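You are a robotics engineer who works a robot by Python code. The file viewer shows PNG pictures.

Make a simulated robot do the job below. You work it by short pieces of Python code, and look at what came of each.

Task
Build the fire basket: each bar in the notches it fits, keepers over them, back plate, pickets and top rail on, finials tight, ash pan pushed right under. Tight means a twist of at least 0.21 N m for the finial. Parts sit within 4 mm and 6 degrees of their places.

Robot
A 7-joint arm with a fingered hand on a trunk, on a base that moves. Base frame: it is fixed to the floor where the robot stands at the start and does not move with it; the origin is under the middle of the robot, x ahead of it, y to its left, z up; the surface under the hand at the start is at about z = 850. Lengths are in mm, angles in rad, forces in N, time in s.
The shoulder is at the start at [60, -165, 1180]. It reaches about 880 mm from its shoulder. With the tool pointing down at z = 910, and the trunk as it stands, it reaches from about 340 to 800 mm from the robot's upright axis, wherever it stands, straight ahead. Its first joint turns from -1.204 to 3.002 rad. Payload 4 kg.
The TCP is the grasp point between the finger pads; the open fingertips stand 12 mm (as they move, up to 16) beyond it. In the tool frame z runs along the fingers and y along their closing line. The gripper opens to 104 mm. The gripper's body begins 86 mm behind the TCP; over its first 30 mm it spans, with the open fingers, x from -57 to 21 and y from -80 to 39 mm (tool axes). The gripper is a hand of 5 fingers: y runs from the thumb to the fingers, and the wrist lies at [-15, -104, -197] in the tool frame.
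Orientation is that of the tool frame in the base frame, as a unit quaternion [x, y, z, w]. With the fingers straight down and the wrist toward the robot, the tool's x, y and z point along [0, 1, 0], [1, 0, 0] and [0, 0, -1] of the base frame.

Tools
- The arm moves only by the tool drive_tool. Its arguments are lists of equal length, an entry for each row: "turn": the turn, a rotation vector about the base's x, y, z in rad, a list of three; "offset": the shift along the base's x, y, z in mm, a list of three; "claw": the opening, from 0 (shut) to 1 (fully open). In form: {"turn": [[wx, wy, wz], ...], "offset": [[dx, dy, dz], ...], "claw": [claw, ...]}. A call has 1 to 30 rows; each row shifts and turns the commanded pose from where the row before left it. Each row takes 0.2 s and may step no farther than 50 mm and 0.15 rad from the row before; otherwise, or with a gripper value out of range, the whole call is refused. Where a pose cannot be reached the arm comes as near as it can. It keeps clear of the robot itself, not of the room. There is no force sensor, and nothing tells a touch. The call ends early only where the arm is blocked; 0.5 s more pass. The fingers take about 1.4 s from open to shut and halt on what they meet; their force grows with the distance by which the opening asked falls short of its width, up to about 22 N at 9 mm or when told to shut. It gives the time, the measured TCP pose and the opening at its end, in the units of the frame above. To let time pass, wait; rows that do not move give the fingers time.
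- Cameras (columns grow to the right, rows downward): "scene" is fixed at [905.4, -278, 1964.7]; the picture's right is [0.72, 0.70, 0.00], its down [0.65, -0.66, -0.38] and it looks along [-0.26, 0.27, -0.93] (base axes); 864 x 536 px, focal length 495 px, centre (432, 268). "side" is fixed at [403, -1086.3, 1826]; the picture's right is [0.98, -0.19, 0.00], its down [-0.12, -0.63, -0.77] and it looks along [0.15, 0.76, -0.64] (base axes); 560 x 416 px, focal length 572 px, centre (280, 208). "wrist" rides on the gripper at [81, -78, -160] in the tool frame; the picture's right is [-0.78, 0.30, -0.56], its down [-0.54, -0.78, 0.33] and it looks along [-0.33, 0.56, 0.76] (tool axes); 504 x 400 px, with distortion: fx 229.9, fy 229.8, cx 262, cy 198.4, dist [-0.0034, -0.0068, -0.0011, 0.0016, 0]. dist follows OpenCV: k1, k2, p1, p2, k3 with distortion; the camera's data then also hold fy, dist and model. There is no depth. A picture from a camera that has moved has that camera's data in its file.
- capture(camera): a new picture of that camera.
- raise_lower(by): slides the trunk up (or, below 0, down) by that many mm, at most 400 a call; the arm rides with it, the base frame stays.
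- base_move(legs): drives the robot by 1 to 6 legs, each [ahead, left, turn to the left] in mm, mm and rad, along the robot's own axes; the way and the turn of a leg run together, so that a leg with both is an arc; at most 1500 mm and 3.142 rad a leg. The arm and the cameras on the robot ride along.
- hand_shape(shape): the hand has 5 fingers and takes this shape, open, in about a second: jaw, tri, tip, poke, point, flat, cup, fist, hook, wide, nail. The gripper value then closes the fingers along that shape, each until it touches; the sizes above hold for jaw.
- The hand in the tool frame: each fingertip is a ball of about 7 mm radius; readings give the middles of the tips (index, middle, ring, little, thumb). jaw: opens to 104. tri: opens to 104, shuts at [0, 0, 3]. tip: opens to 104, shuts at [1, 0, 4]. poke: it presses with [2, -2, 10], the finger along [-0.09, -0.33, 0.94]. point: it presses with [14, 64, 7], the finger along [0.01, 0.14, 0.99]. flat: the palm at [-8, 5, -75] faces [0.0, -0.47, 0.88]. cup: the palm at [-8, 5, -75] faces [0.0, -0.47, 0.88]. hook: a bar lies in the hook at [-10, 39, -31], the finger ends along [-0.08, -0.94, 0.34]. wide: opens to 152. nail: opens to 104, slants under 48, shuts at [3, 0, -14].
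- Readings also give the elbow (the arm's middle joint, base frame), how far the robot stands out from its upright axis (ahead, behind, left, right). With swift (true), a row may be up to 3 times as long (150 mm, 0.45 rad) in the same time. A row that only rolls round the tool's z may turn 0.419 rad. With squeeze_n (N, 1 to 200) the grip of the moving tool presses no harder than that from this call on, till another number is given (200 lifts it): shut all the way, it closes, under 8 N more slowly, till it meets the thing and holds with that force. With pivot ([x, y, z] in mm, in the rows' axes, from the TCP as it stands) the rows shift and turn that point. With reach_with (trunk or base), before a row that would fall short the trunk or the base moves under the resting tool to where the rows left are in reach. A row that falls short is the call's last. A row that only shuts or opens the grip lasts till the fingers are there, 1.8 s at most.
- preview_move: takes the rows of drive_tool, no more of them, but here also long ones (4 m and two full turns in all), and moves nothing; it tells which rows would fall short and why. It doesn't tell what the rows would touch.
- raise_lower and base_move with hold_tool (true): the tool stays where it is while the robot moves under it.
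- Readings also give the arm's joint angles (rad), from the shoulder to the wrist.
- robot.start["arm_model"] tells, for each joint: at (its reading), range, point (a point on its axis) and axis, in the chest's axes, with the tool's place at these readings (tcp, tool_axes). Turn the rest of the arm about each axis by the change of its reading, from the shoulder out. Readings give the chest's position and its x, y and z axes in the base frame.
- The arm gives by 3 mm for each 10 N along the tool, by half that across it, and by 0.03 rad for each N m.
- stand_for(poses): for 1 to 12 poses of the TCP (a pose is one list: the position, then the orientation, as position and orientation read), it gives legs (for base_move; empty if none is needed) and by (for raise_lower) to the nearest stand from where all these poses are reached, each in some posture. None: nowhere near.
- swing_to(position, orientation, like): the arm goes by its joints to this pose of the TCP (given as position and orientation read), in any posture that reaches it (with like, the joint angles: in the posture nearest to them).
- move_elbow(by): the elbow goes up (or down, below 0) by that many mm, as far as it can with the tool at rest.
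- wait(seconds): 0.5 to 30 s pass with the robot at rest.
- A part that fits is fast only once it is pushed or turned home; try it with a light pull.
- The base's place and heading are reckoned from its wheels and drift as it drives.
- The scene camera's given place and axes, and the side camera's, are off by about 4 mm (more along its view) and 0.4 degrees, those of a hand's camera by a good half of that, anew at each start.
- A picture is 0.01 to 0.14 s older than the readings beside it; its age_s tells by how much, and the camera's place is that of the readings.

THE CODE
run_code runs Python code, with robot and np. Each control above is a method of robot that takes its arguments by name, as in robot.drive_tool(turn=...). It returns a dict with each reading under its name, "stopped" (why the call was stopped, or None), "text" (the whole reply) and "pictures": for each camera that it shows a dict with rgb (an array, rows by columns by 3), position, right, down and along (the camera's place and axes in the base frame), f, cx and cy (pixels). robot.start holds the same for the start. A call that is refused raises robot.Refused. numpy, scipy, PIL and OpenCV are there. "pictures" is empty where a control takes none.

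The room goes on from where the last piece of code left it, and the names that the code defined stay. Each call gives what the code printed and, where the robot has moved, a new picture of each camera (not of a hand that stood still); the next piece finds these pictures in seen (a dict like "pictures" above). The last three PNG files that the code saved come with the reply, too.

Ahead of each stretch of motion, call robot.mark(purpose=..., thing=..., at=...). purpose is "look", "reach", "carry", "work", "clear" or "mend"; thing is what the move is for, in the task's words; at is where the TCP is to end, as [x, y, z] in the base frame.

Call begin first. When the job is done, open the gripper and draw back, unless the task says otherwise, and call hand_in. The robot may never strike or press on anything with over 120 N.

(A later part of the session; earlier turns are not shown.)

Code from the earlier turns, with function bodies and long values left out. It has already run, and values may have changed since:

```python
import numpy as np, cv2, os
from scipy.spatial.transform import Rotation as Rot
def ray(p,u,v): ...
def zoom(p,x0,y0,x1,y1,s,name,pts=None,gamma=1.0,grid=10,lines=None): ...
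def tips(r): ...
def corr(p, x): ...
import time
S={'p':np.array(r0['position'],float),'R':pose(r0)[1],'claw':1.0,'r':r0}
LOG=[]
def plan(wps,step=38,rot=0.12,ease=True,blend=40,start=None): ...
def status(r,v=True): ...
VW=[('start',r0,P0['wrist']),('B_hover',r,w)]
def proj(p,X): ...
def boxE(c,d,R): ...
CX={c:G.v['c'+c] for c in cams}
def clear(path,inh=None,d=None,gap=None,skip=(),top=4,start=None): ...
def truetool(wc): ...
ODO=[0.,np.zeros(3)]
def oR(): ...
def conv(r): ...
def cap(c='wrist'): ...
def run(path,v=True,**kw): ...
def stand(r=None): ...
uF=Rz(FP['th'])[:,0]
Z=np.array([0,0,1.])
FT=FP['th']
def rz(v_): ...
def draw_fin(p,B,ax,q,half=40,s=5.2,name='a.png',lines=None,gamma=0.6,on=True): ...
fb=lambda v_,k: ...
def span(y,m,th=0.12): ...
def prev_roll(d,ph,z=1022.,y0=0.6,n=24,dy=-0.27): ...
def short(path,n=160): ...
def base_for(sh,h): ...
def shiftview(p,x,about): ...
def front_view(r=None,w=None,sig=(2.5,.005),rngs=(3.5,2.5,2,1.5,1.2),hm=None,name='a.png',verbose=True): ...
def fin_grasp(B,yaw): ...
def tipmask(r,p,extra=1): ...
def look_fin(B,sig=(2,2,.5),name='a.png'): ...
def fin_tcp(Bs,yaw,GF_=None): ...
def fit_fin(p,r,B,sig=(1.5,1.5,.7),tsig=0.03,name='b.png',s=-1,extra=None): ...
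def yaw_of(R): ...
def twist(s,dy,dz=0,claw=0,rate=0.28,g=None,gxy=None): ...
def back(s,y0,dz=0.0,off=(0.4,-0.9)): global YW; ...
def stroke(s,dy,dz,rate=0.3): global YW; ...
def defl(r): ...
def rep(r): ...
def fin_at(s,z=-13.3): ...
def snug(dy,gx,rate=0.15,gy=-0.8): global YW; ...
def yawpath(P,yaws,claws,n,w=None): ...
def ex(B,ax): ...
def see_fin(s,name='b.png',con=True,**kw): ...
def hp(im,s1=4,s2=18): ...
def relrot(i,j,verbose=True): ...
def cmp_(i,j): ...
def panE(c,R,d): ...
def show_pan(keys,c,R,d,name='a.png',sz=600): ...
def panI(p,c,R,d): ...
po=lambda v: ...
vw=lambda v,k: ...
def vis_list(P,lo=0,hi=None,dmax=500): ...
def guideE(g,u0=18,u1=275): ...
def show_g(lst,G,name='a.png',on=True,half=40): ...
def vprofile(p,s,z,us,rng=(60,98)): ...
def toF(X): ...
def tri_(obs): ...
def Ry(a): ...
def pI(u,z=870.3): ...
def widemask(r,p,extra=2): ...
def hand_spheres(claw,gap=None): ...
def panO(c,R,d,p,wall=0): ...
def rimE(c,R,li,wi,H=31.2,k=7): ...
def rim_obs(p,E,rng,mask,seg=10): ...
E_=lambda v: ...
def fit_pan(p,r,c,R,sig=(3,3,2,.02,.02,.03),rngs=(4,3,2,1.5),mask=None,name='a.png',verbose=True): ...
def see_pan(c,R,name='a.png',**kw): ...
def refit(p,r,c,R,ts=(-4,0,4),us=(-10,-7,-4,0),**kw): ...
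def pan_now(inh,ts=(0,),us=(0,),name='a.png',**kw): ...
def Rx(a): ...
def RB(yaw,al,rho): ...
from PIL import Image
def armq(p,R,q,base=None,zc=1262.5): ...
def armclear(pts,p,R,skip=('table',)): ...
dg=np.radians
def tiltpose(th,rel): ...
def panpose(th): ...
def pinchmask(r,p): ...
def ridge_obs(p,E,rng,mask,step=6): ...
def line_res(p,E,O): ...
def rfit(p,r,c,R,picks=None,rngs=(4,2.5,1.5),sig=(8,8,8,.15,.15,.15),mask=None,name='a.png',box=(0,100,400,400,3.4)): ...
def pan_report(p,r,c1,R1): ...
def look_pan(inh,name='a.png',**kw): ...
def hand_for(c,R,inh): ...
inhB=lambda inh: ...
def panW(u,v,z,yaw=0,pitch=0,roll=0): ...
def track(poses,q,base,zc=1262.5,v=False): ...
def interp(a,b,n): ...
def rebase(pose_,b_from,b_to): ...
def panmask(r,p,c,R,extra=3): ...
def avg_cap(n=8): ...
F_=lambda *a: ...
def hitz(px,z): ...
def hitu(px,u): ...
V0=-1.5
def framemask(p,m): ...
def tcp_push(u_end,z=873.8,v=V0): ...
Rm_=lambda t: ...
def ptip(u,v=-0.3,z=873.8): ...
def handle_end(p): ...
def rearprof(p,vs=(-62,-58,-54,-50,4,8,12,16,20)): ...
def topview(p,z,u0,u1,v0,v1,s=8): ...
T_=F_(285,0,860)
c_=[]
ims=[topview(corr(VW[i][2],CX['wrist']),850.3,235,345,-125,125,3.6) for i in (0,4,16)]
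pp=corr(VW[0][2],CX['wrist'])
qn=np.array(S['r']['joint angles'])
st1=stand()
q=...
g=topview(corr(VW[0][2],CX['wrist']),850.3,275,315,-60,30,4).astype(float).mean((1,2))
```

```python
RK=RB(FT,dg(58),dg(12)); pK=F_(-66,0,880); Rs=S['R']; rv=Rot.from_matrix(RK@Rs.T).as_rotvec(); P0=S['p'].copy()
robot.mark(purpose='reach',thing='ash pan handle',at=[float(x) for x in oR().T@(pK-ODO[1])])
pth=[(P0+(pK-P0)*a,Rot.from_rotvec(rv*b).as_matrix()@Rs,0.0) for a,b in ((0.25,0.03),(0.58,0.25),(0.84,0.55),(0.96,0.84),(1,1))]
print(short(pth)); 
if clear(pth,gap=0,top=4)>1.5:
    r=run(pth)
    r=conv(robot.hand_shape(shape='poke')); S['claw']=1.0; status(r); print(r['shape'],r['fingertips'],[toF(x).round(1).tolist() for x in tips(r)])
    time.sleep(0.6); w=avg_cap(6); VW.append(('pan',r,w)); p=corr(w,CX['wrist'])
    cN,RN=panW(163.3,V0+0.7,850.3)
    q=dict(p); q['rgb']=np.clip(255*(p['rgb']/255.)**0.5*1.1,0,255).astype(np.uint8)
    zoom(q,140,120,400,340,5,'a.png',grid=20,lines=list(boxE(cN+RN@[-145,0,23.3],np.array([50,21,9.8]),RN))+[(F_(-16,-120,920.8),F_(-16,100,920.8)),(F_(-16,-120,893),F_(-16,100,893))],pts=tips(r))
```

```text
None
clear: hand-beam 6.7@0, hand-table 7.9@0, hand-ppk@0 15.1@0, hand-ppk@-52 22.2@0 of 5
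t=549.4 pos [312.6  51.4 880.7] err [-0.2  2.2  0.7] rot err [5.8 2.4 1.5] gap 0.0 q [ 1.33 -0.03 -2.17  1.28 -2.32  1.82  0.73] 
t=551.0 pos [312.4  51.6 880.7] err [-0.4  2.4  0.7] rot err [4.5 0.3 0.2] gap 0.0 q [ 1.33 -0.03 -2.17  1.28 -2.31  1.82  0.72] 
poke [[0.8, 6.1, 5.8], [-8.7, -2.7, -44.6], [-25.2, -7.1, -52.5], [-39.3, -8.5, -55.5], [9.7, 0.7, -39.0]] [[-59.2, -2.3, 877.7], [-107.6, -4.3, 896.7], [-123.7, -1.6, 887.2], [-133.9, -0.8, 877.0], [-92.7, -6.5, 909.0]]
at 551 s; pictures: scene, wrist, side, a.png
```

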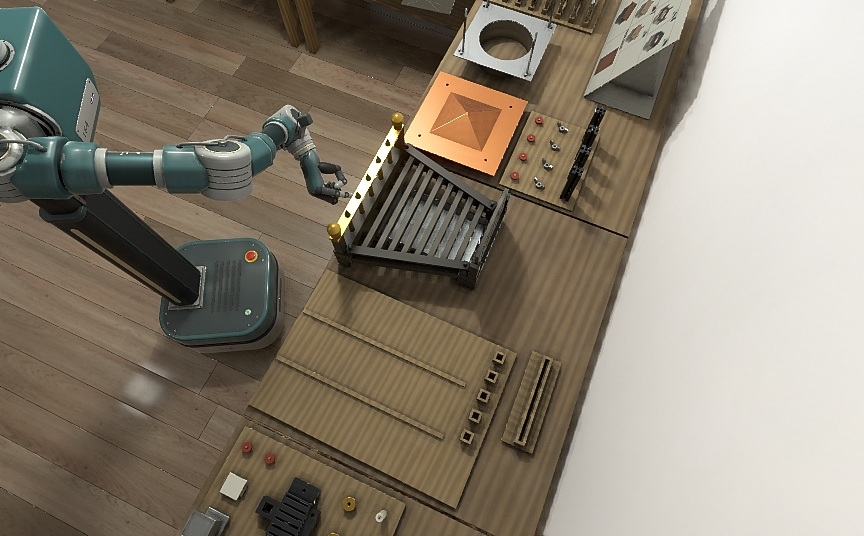

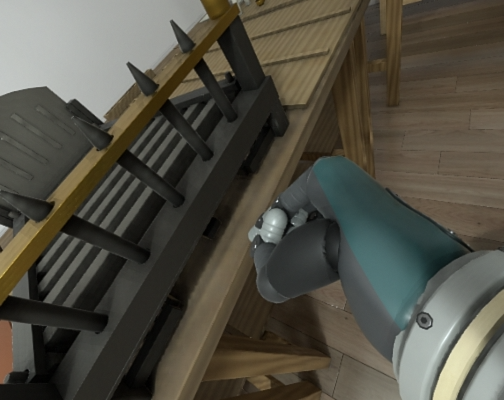

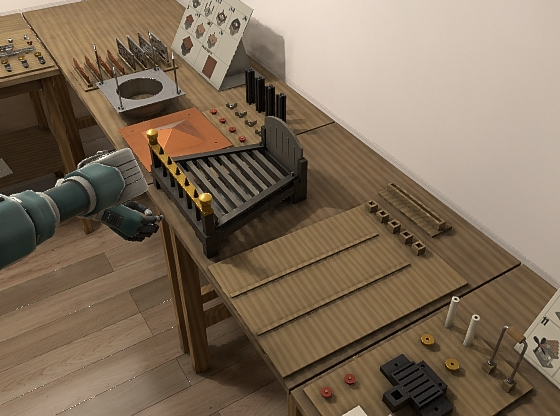

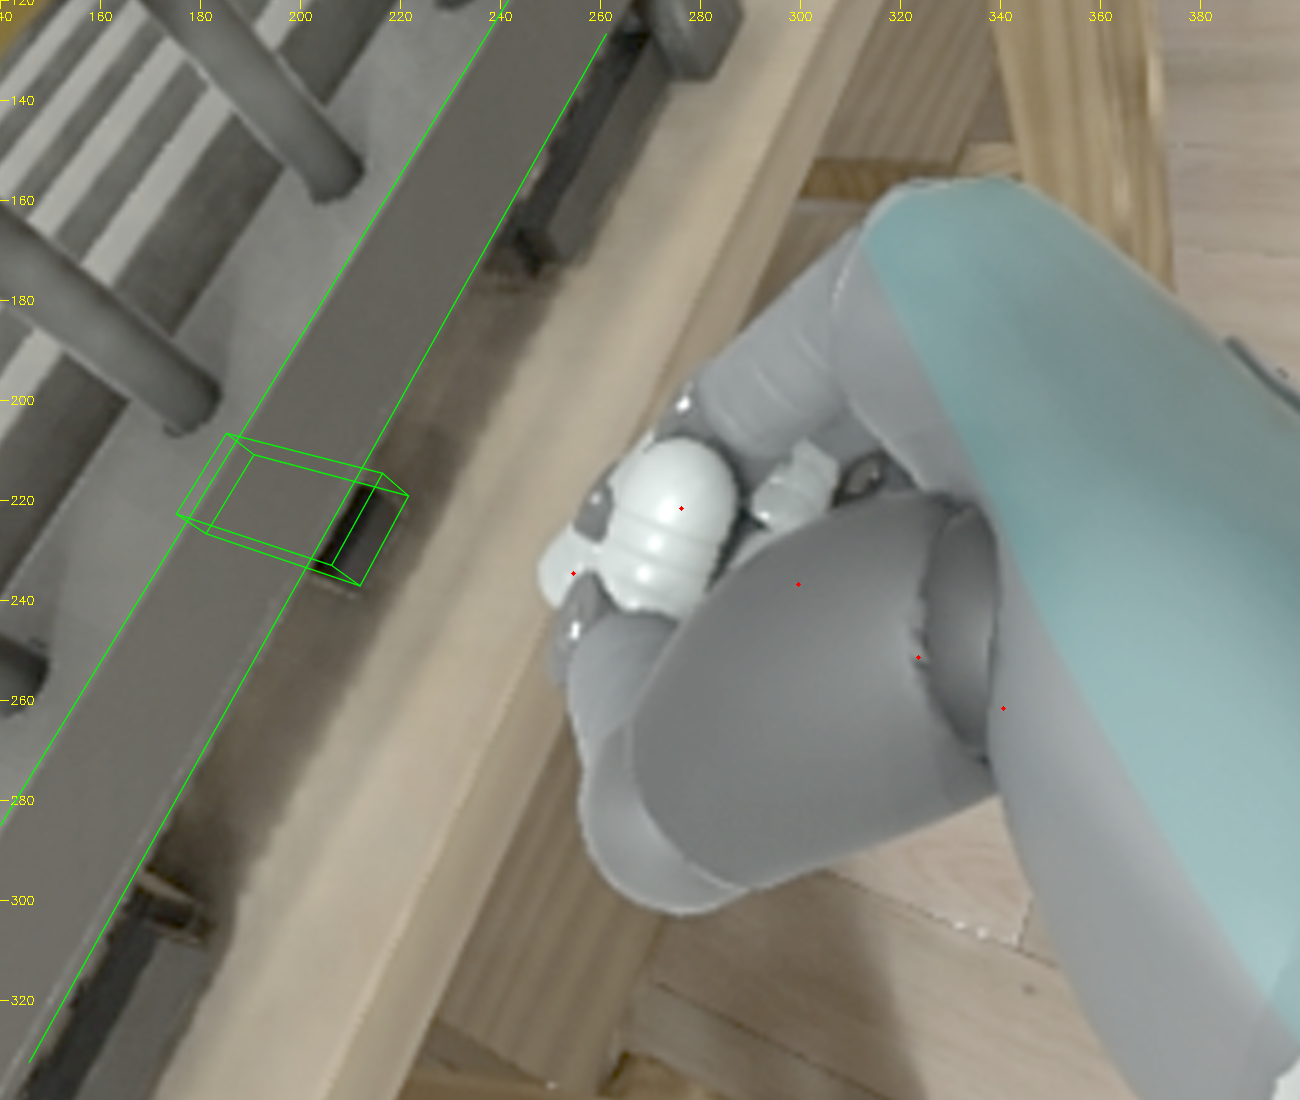

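```python
pm,Rm=truetool(p); tt=np.array(r['fingertips'])
def onsphere(px,cen,rad):
    o,d=ray(p,*px); o=Rm.T@(o-pm); d=Rm.T@d/np.linalg.norm(d); b_=d@(cen-o); D=rad**2-np.sum((cen-o)**2)+b_**2
    return [o+d*(b_+s*np.sqrt(max(D,0))) for s in(-1,1)]
fi=toF(S['p']+S['R']@tt[0]); dEnd=np.array([-4.5,0.5,873.3])-fi; print('index cmd',fi.round(1),'shift',dEnd.round(1))
for nm,px,cen,rad in (('thumb ip',(260,247),tt[4],22),('index dip',(262,222),tt[0],19)):
    for X in onsphere(px,cen,rad):
        f_=toF(S['p']+S['R']@X)+dEnd; print(nm,X.round(1),'at end',f_.round(1),'to beam',np.hypot(max(-16-f_[0],0),max(893-f_[2],0)).round(1))
print('handle end corners',[hitz((x,y),z) for (x,y,z) in (((140+360/5)*5,(120+484/5)*5,878.5),((140+314/5)*5,(120+575/5)*5,878.5),((140+356/5)*5,(120+594/5)*5,868.7))])
```

```text
index cmd [-59.7  -4.8 877. ] shift [55.2  5.3 -3.7]
thumb ip [ 13.2 -20.  -32.5] at end [-34.3  18.1 906.6] to beam 18.3
thumb ip [  9.8 -17.  -25.9] at end [-30.1  16.5 899.9] to beam 14.1
index dip [  7.8   9.7 -11.5] at end [-14.5  -6.6 887.8] to beam 5.2
index dip [-3.5 23.6 11.8] at end [  1.3 -15.3 864.6] to beam 28.4
handle end corners [array([ -2.7,  -7.8, 878.5]), array([ -3.9,  12.6, 878.5]), array([ -7. ,  11.6, 868.7])]
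at 551 s; pictures: none, as the robot has not moved
```

```python
def ballring(Xt,rad):
    X=pm+Rm@Xt; d=X-p['position']; d/=np.linalg.norm(d); e1=np.cross(d,Z); e1/=np.linalg.norm(e1); e2=np.cross(d,e1); P_=[X+rad*(np.cos(t)*e1+np.sin(t)*e2) for t in np.linspace(0,2*np.pi,17)]; return list(zip(P_,P_[1:]))
fd=np.array([-0.09,-0.33,0.94]); DIP=tt[0]-17*fd; PIP=tt[0]-40*fd+[0,2,0]
zoom(q,225,170,325,270,11,'a.png',grid=10,lines=ballring(tt[0],7)+ballring(DIP,7.5)+ballring(PIP,8)+ballring(tt[4],8))
for X in (tt[0],DIP,PIP):
    f_=toF(S['p']+S['R']@X)+dEnd; print(X.round(1),f_.round(1),np.hypot(max(-16-f_[0],0),max(893-f_[2],0)).round(1))
```

```text
[0.8 6.1 5.8] [-4.500e+00  5.000e-01  8.733e+02] 19.7
[  2.3  11.7 -10.2] [-16.   -8.3 882.3] 10.7
[  4.4  21.3 -31.8] [-31.1 -22.2 894.2] 15.1
at 551 s; pictures: a.png
```

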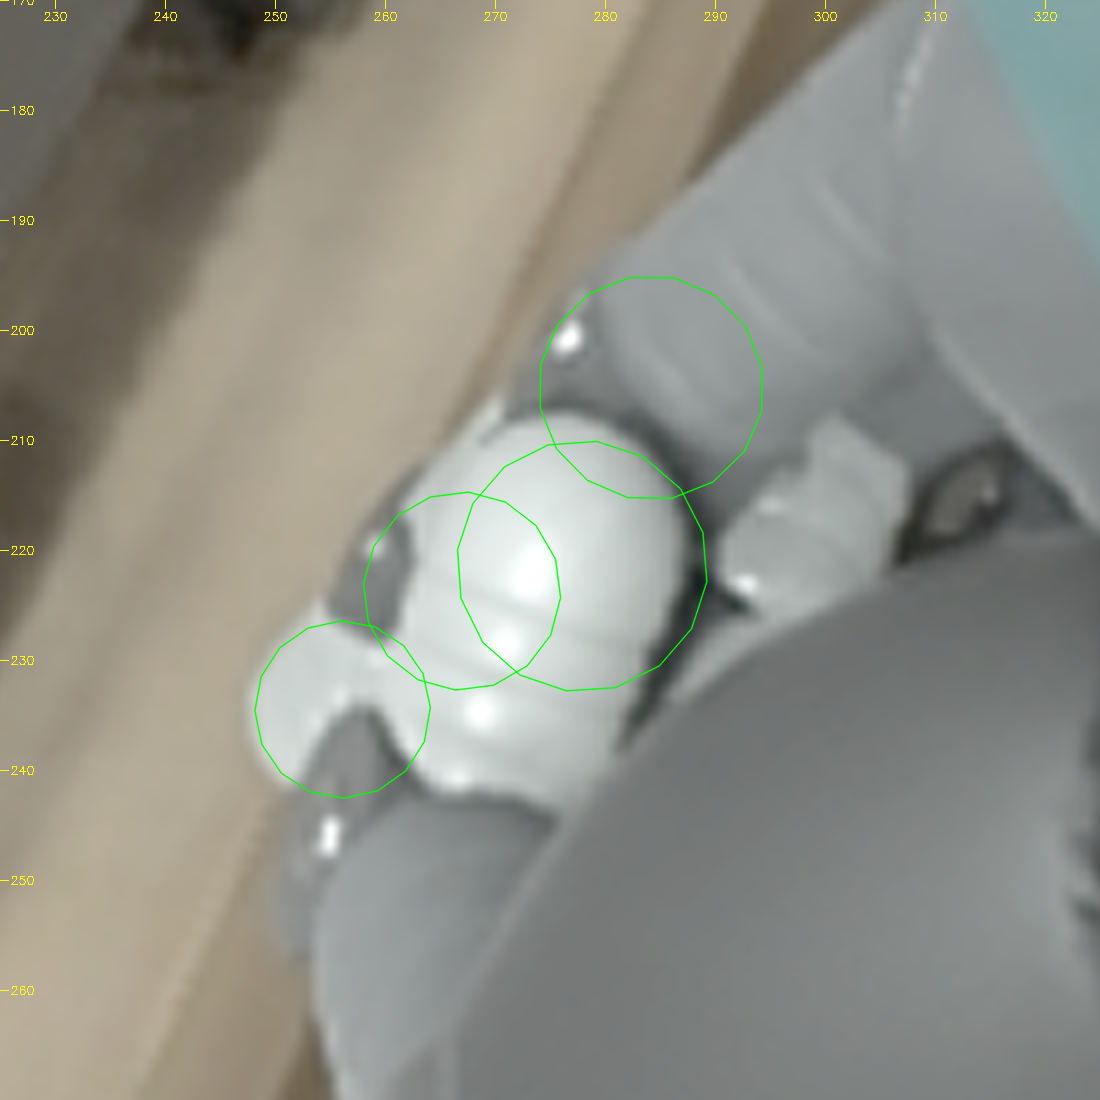

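```python
RK2=RB(FT,dg(62),dg(12)); rv=Rot.from_matrix(RK2@S['R'].T).as_rotvec(); Rs=S['R']
def pk(u,v=0.0,z=872.8,t=1.0):
    R_=Rot.from_rotvec(rv*t).as_matrix()@Rs; return (F_(u,v,z)-R_@tt[0],R_,1.0)
robot.mark(purpose='work',thing='ash pan',at=[float(x) for x in oR().T@(pk(-4.5)[0]-ODO[1])])
pth=[pk(-49,-3,875.5,0.4),pk(-34,-1,873.6,0.8),pk(-22),pk(-15),pk(-10.5),pk(-7),pk(-4.5)]
r=run(pth); rep(r); print(r['fingertips'],[toF(x).round(1).tolist() for x in tips(r)])
time.sleep(0.6); w=avg_cap(6); VW.append(('pan',r,w)); p=corr(w,CX['wrist'])
q=dict(p); q['rgb']=np.clip(255*(p['rgb']/255.)**0.5*1.1,0,255).astype(np.uint8)
zoom(q,140,120,400,340,5,'a.png',grid=20,lines=[(F_(-16,-120,920.8),F_(-16,100,920.8)),(F_(-16,-120,893),F_(-16,100,893))],pts=tips(r))
Image.fromarray(topview(p,881.5,20,70,-95,85,7)).save('b.png')
```

```text
t=552.9 pos [356.9  71.4 875. ] err [-5.6 -1.7 -0.4] rot err [-3.6  4.9  1.5] gap 0.0 q [ 1.25 -0.02 -2.1   1.09 -2.48  1.76  0.6 ] 
   tips [[2.4, -2.1, 1.4], [-8.9, -3.6, -47.7]] [6.1, -3.9, -42.1] defl -9.35 err tool [-3.1 -1.5 -4.8]
[[2.4, -2.1, 1.4], [-8.9, -3.6, -47.7], [-23.9, -7.2, -54.6], [-37.1, -9.1, -61.3], [6.1, -3.9, -42.1]] [[-14.9, 7.5, 876.7], [-62.8, -1.3, 889.7], [-76.5, 0.8, 880.0], [-88.9, 1.2, 871.7], [-50.9, 0.2, 900.3]]
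at 553 s; pictures: scene, wrist, side, a.png, b.png
```

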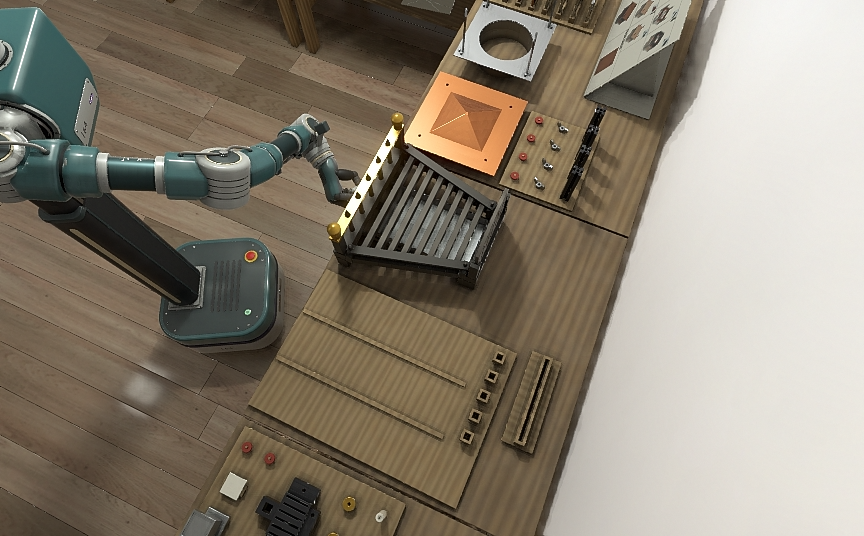

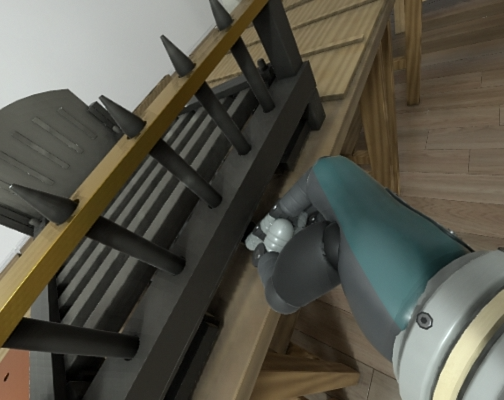

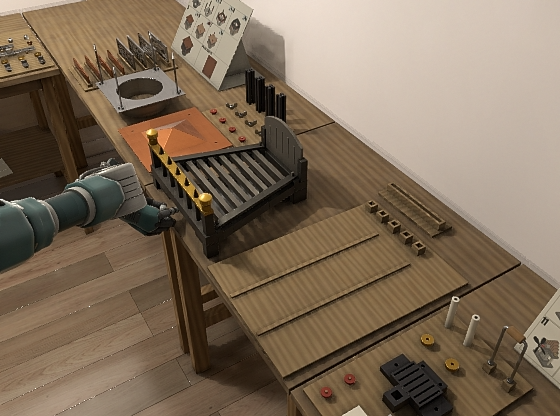

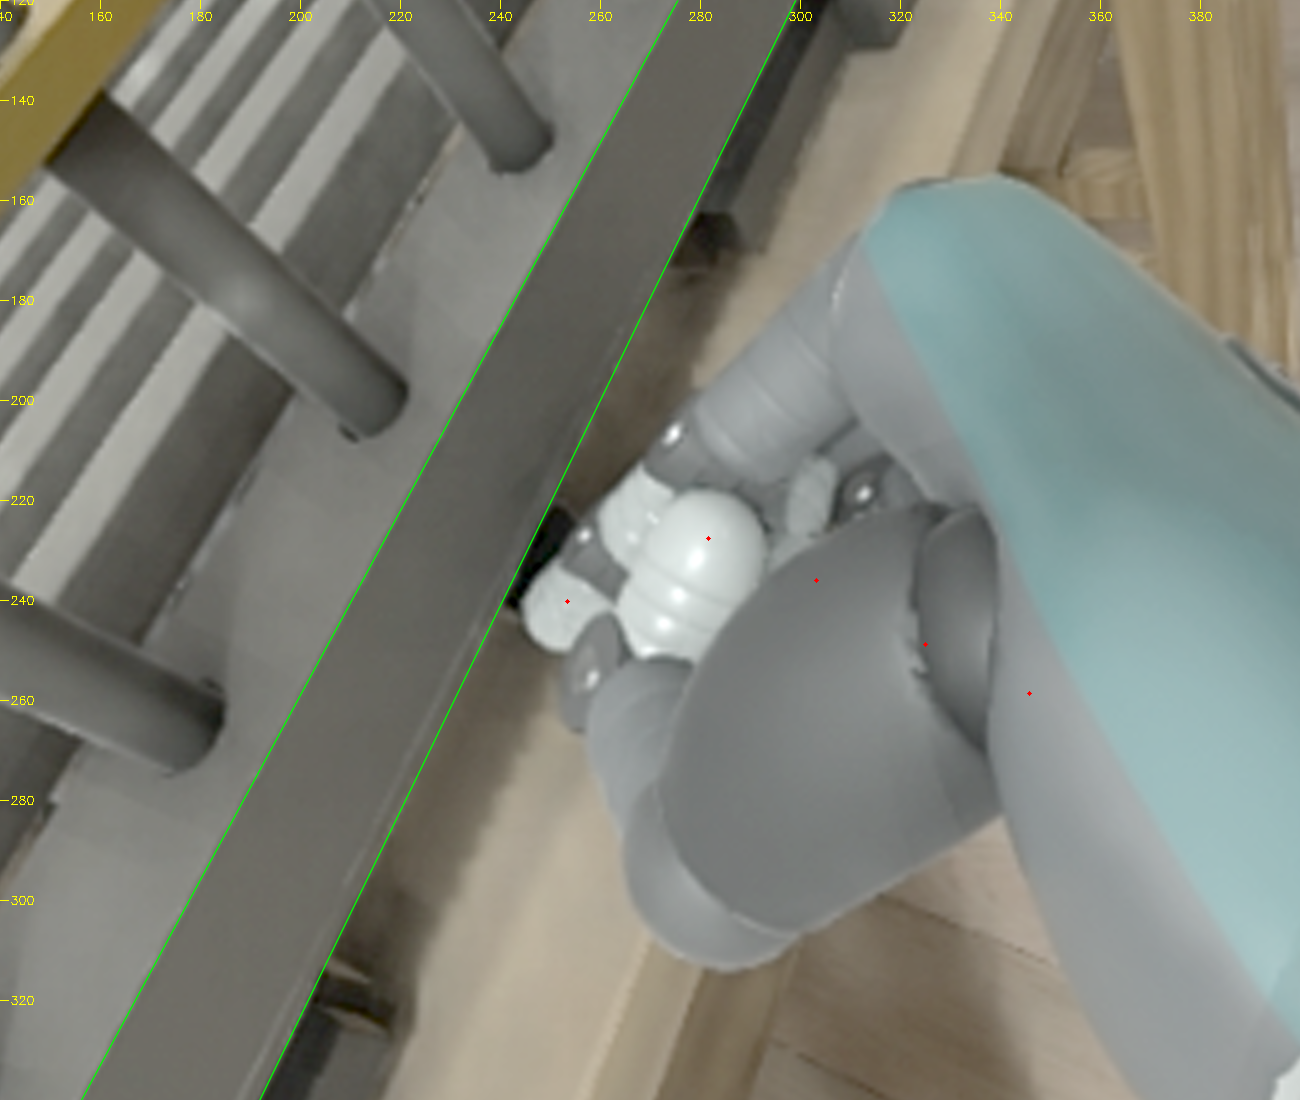

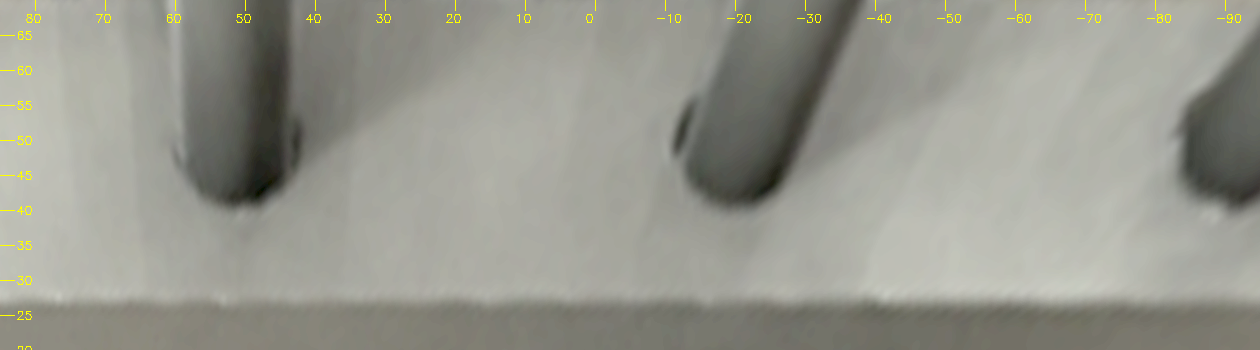

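```python
q=dict(p); q['rgb']=np.clip(255*(p['rgb']/255.)**0.42*1.25,0,255).astype(np.uint8)
pm,Rm=truetool(p); t2=np.array(r['fingertips'])
cN,RN=panW(163.3,2,850.3)
zoom(q,215,195,295,275,14,'a.png',grid=10,lines=ballring(t2[0],7)+list(boxE(cN+RN@[-145,0,23.3],np.array([50,21,9.8]),RN)))
ls=[(F_(-16,-172,920.8),F_(-16,110,920.8)),(F_(16,-150,920.8),F_(16,110,920.8)),(F_(-16,-172,893),F_(-16,110,893)),(F_(-37.5,-107,850.3),F_(-39.2,-178,850.3)),(F_(-37.5,-107,850.3),F_(-32.5,110,850.3)),(F_(-12,-170,992),F_(-12,60,992)),(F_(-12,-170,985),F_(-12,60,985))]
zoom(q,0,0,400,400,3.3,'b.png',grid=20,lines=ls)
sd_=corr(cap('side')[0],CX['side']); im=np.mean([cap('side')[0]['rgb'] for _ in range(6)],0); sd_['rgb']=np.clip(255*(im/255.)**0.55,0,255).astype(np.uint8)
zoom(sd_,120,180,220,260,12,'c.png',grid=10,pts=tips(r))
```

```text
at 553 s; pictures: a.png, b.png, c.png
```

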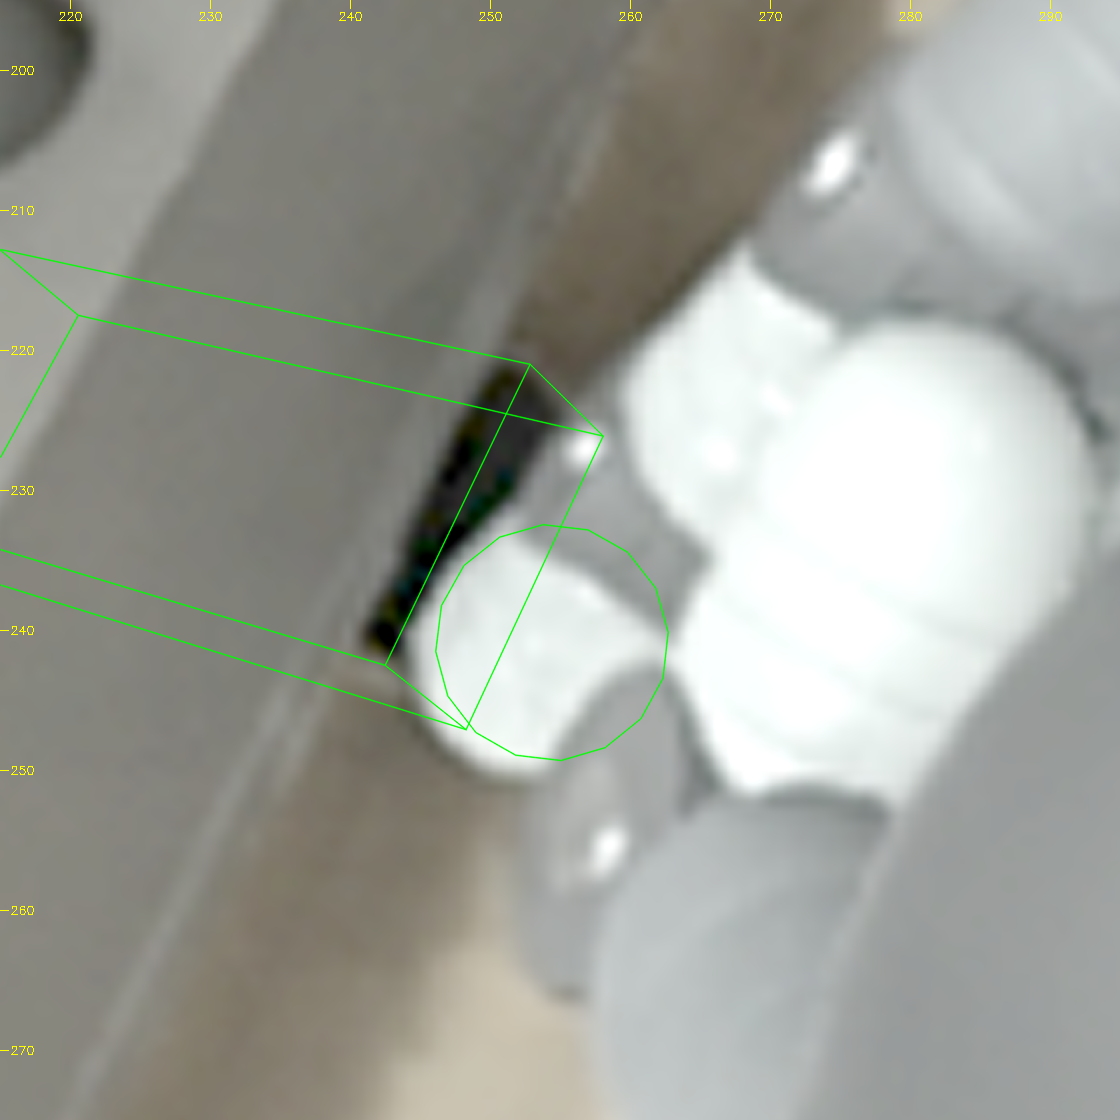

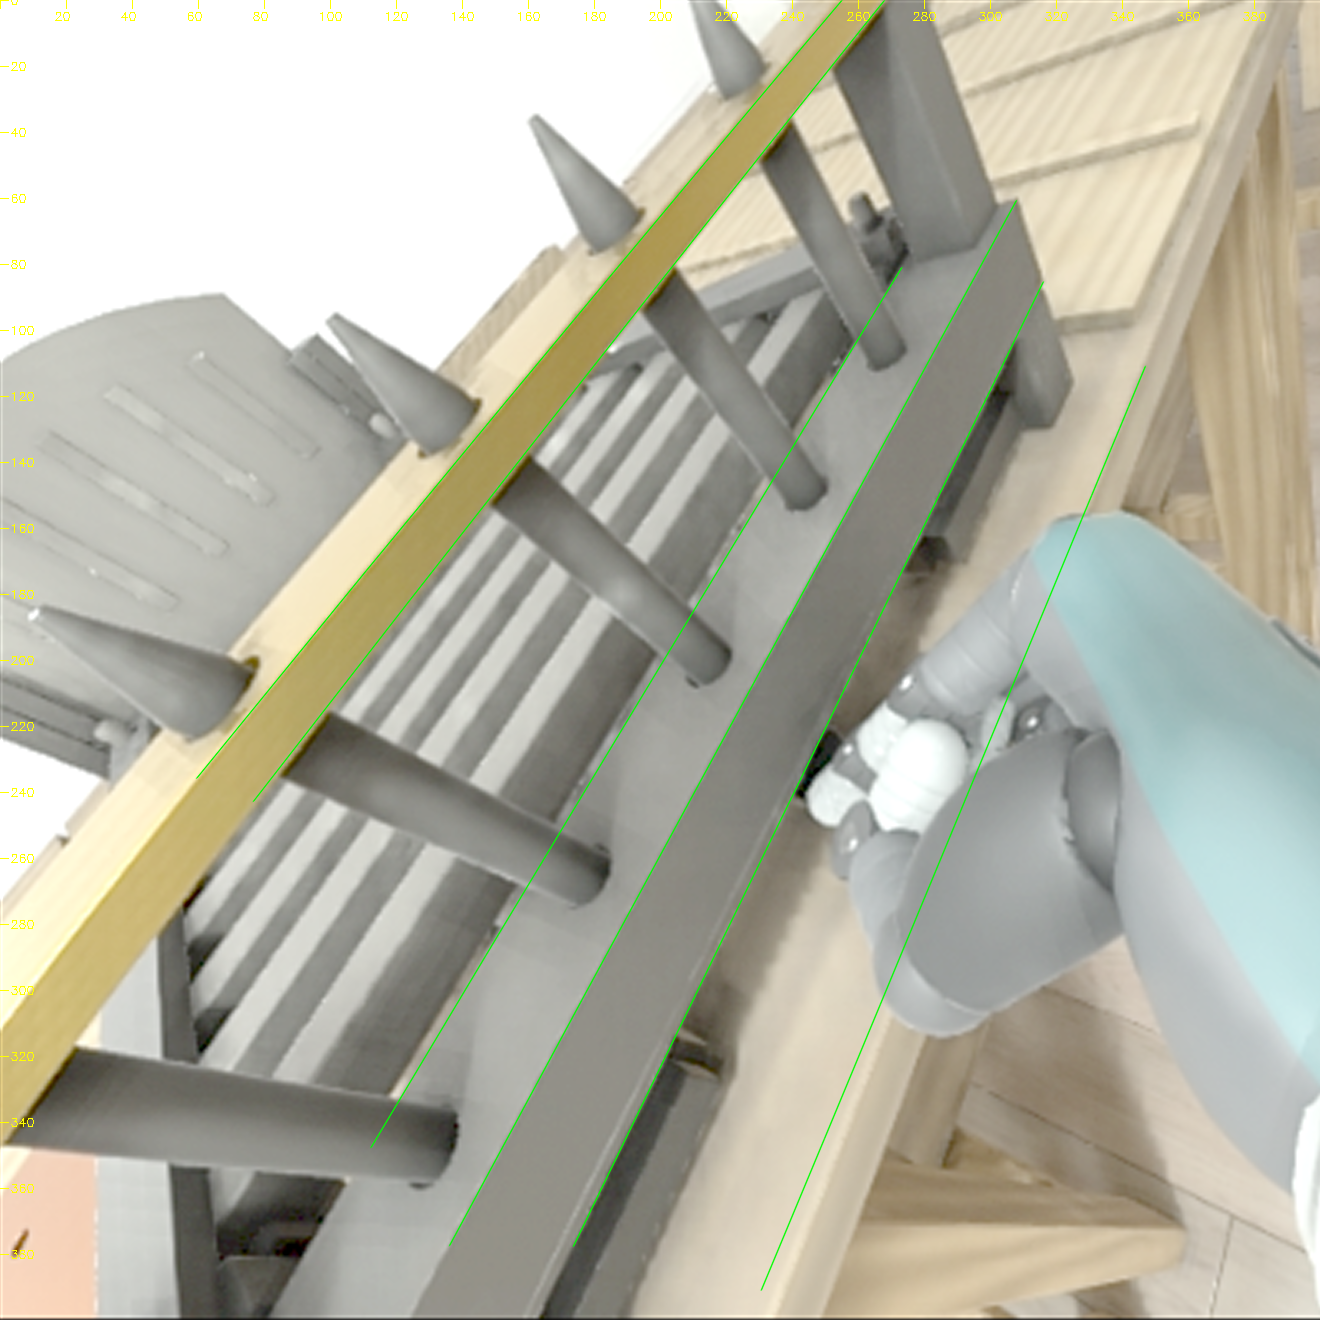

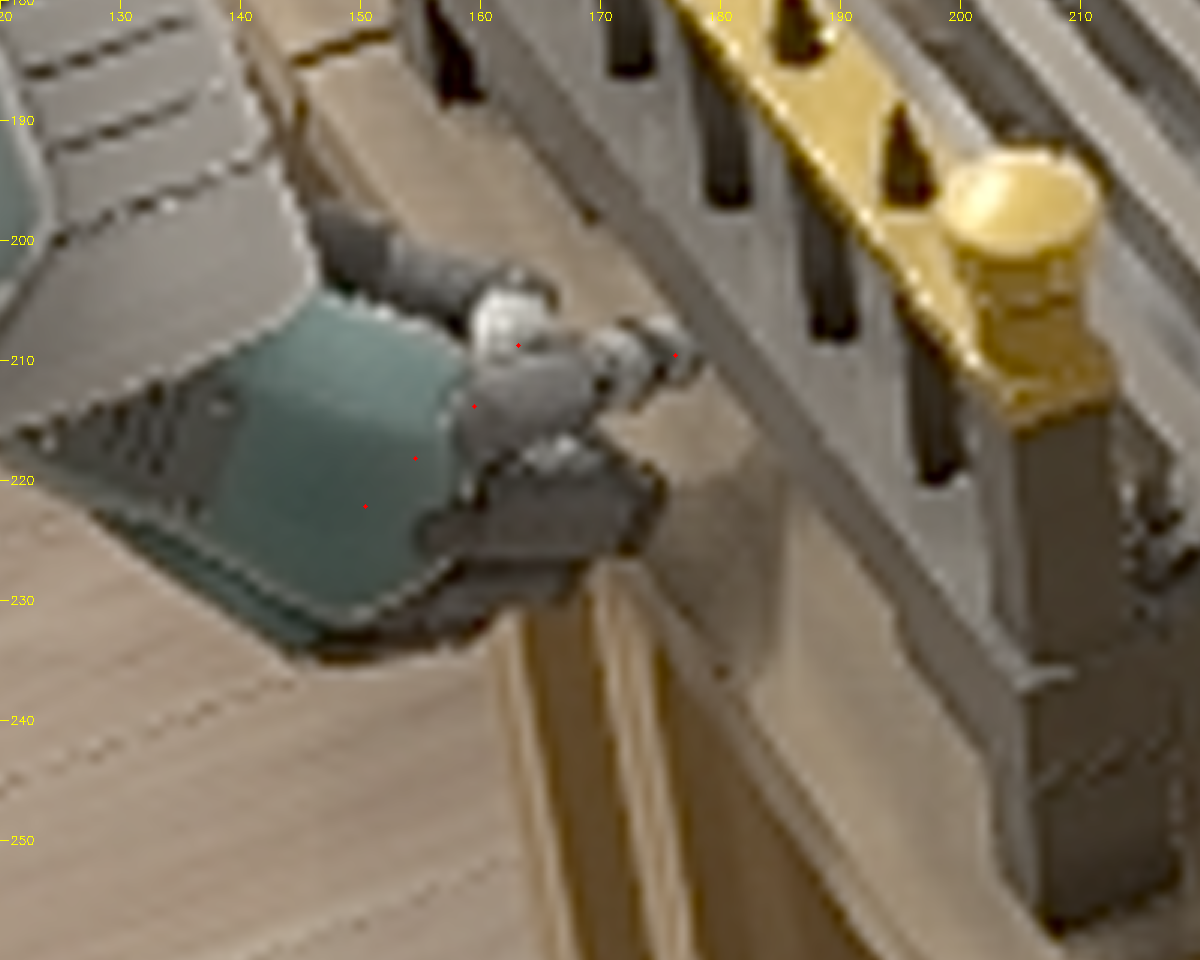

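```python
idx=[i for i in range(68,135) if VW[i][0] in('pl','kc','k') or True]
sel=[]
for i in idx:
    cpos=toF(VW[i][2]['position']); 
    if 120<cpos[0]<330 and cpos[2]>1080 and (T_-VW[i][2]['position'])@VW[i][2]['along']>50:
        q_=proj(VW[i][2],T_)[0]
        if 20<q_[0]<300 and 10<q_[1]<390: sel.append(i); print(i,VW[i][0],cpos.round(),q_.round(),end=' | ')
ims=[topview(corr(VW[i][2],CX['wrist']),850.3,255,315,-90,100,6) for i in (0,71,sel[len(sel)//2],sel[-1])]
Image.fromarray(np.concatenate(ims)).save('a.png')
```

```text
71 pl [ 227.   89. 1250.] [167. 282.] | 72 pl [ 227.   89. 1250.] [167. 282.] | 73 pl [ 214.   81. 1247.] [162. 280.] | 74 pl [ 216.   86. 1244.] [164. 282.] | 75 pl [ 216.   86. 1244.] [164. 282.] | 76 pl [ 232.   99. 1244.] [158. 280.] | 77 pl [ 232.  101. 1244.] [160. 281.] | 78 pl [ 232.  102. 1243.] [160. 281.] | 79 pl [ 231.  101. 1244.] [160. 281.] | 80 pl [ 228.  100. 1243.] [157. 281.] | 81 pl [ 223.   95. 1245.] [157. 279.] | 82 pl [ 224.   97. 1241.] [159. 280.] | 83 pl [ 222.   91. 1239.] [156. 277.] | 84 pl [ 220.   94. 1238.] [153. 275.] | 85 pl [ 219.   93. 1238.] [153. 275.] | 86 pl [ 218.   87. 1240.] [152. 275.] | 87 pl [ 218.   91. 1239.] [154. 276.] | 88 pl [ 218.   91. 1239.] [154. 276.] | 89 pl [ 218.   93. 1235.] [156. 277.] | 90 pl [ 217.   96. 1238.] [159. 278.] | 91 pl [ 214.   94. 1235.] [158. 283.] | 92 pl [ 214.   96. 1235.] [158. 282.] | 93 pl [ 213.   87. 1240.] [167. 284.] | 94 pl [ 213.   87. 1240.] [167. 284.] | 95 pl [ 212.   90. 1242.] [169. 284.] | 96 pl [ 213.   92. 1241.] [170. 284.] | 97 pl [ 215.   82. 1226.] [173. 285.] | 98 pl [ 213.   78. 1192.] [179. 282.] | 99 plrel [ 212.   81. 1196.] [181. 283.] |
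at 553 s; pictures: a.png
```

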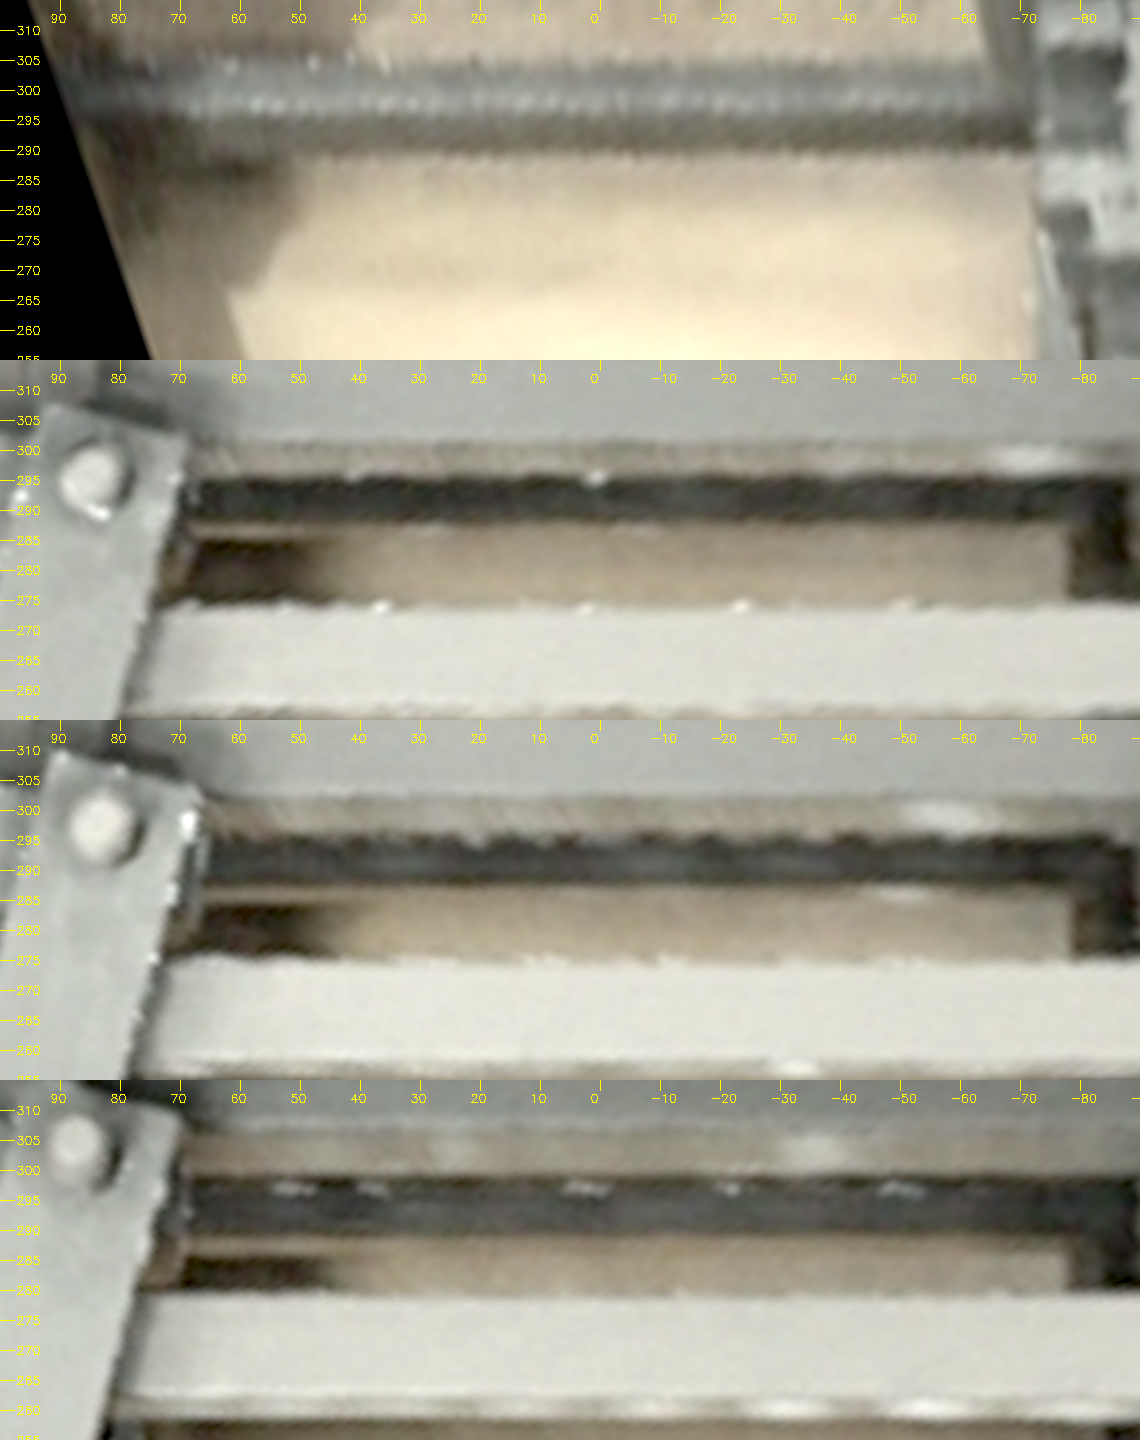

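```python
P0=S['p'].copy(); Rs=S['R']; pZ=F_(-175,-10,935); RZ_=RB(FT,dg(55),dg(18))
robot.mark(purpose='clear',thing='ash pan',at=[float(x) for x in oR().T@(pZ-ODO[1])])
pth=[(P0-uF*10,Rs,1.0),(P0-uF*28,Rs,1.0)]
pth+=plan([(P0-uF*70+Z*6,Rs,1.0),(pZ,RZ_,1.0)],step=32,rot=0.08,blend=30,start=dict(p=pth[-1][0],R=Rs,claw=1.0))
print(short(pth),[toF(x[0]).round().tolist() for x in pth])
r=run(pth)
r=conv(robot.hand_shape(shape='jaw')); S['claw']=1.0; status(r); print(r['shape'],r['finger_gap'],[toF(x).round().tolist() for x in tips(r)])
time.sleep(0.8); w=avg_cap(8); VW.append(('end',r,w)); p=corr(w,CX['wrist'])
cN,RN=panW(164,0,850.3)
q=dict(p); q['rgb']=np.clip(255*(p['rgb']/255.)**0.5*1.15,0,255).astype(np.uint8)
zoom(q,0,0,330,400,3.6,'a.png',grid=20)
zoom(q,60,110,240,290,7,'b.png',grid=20,lines=list(boxE(cN+RN@[-145,0,23.3],np.array([50,21,9.8]),RN))+[(F_(-16,-120,920.8),F_(-16,100,920.8)),(F_(44,-74,850.3),F_(44,74,850.3))])
```

```text
None [[-21.0, 5.0, 875.0], [-39.0, 5.0, 875.0], [-54.0, 5.0, 877.0], [-80.0, 4.0, 883.0], [-104.0, 1.0, 894.0], [-127.0, -2.0, 907.0], [-150.0, -6.0, 921.0], [-167.0, -9.0, 930.0], [-175.0, -10.0, 935.0]]
t=555.1 pos [2.141e+02 7.000e-01 9.352e+02] err [-0.3 -0.5  0.2] rot err [ 0.6 -2.9 -3.3] gap 0.0 q [ 1.42 -0.03 -2.1   1.72 -2.19  2.02  0.96] 
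t=556.0 pos [214.4   1.  935.1] err [ 0.  -0.2  0.1] rot err [-0.7 -2.1 -6.3] gap 96.9 q [ 1.42 -0.03 -2.1   1.71 -2.19  2.02  0.96] 
jaw 96.9 [[-155.0, -61.0, 928.0], [-165.0, -61.0, 915.0], [-177.0, -59.0, 903.0], [-200.0, -61.0, 898.0], [-188.0, 45.0, 944.0]]
at 556 s; pictures: scene, wrist, side, a.png, b.png
```

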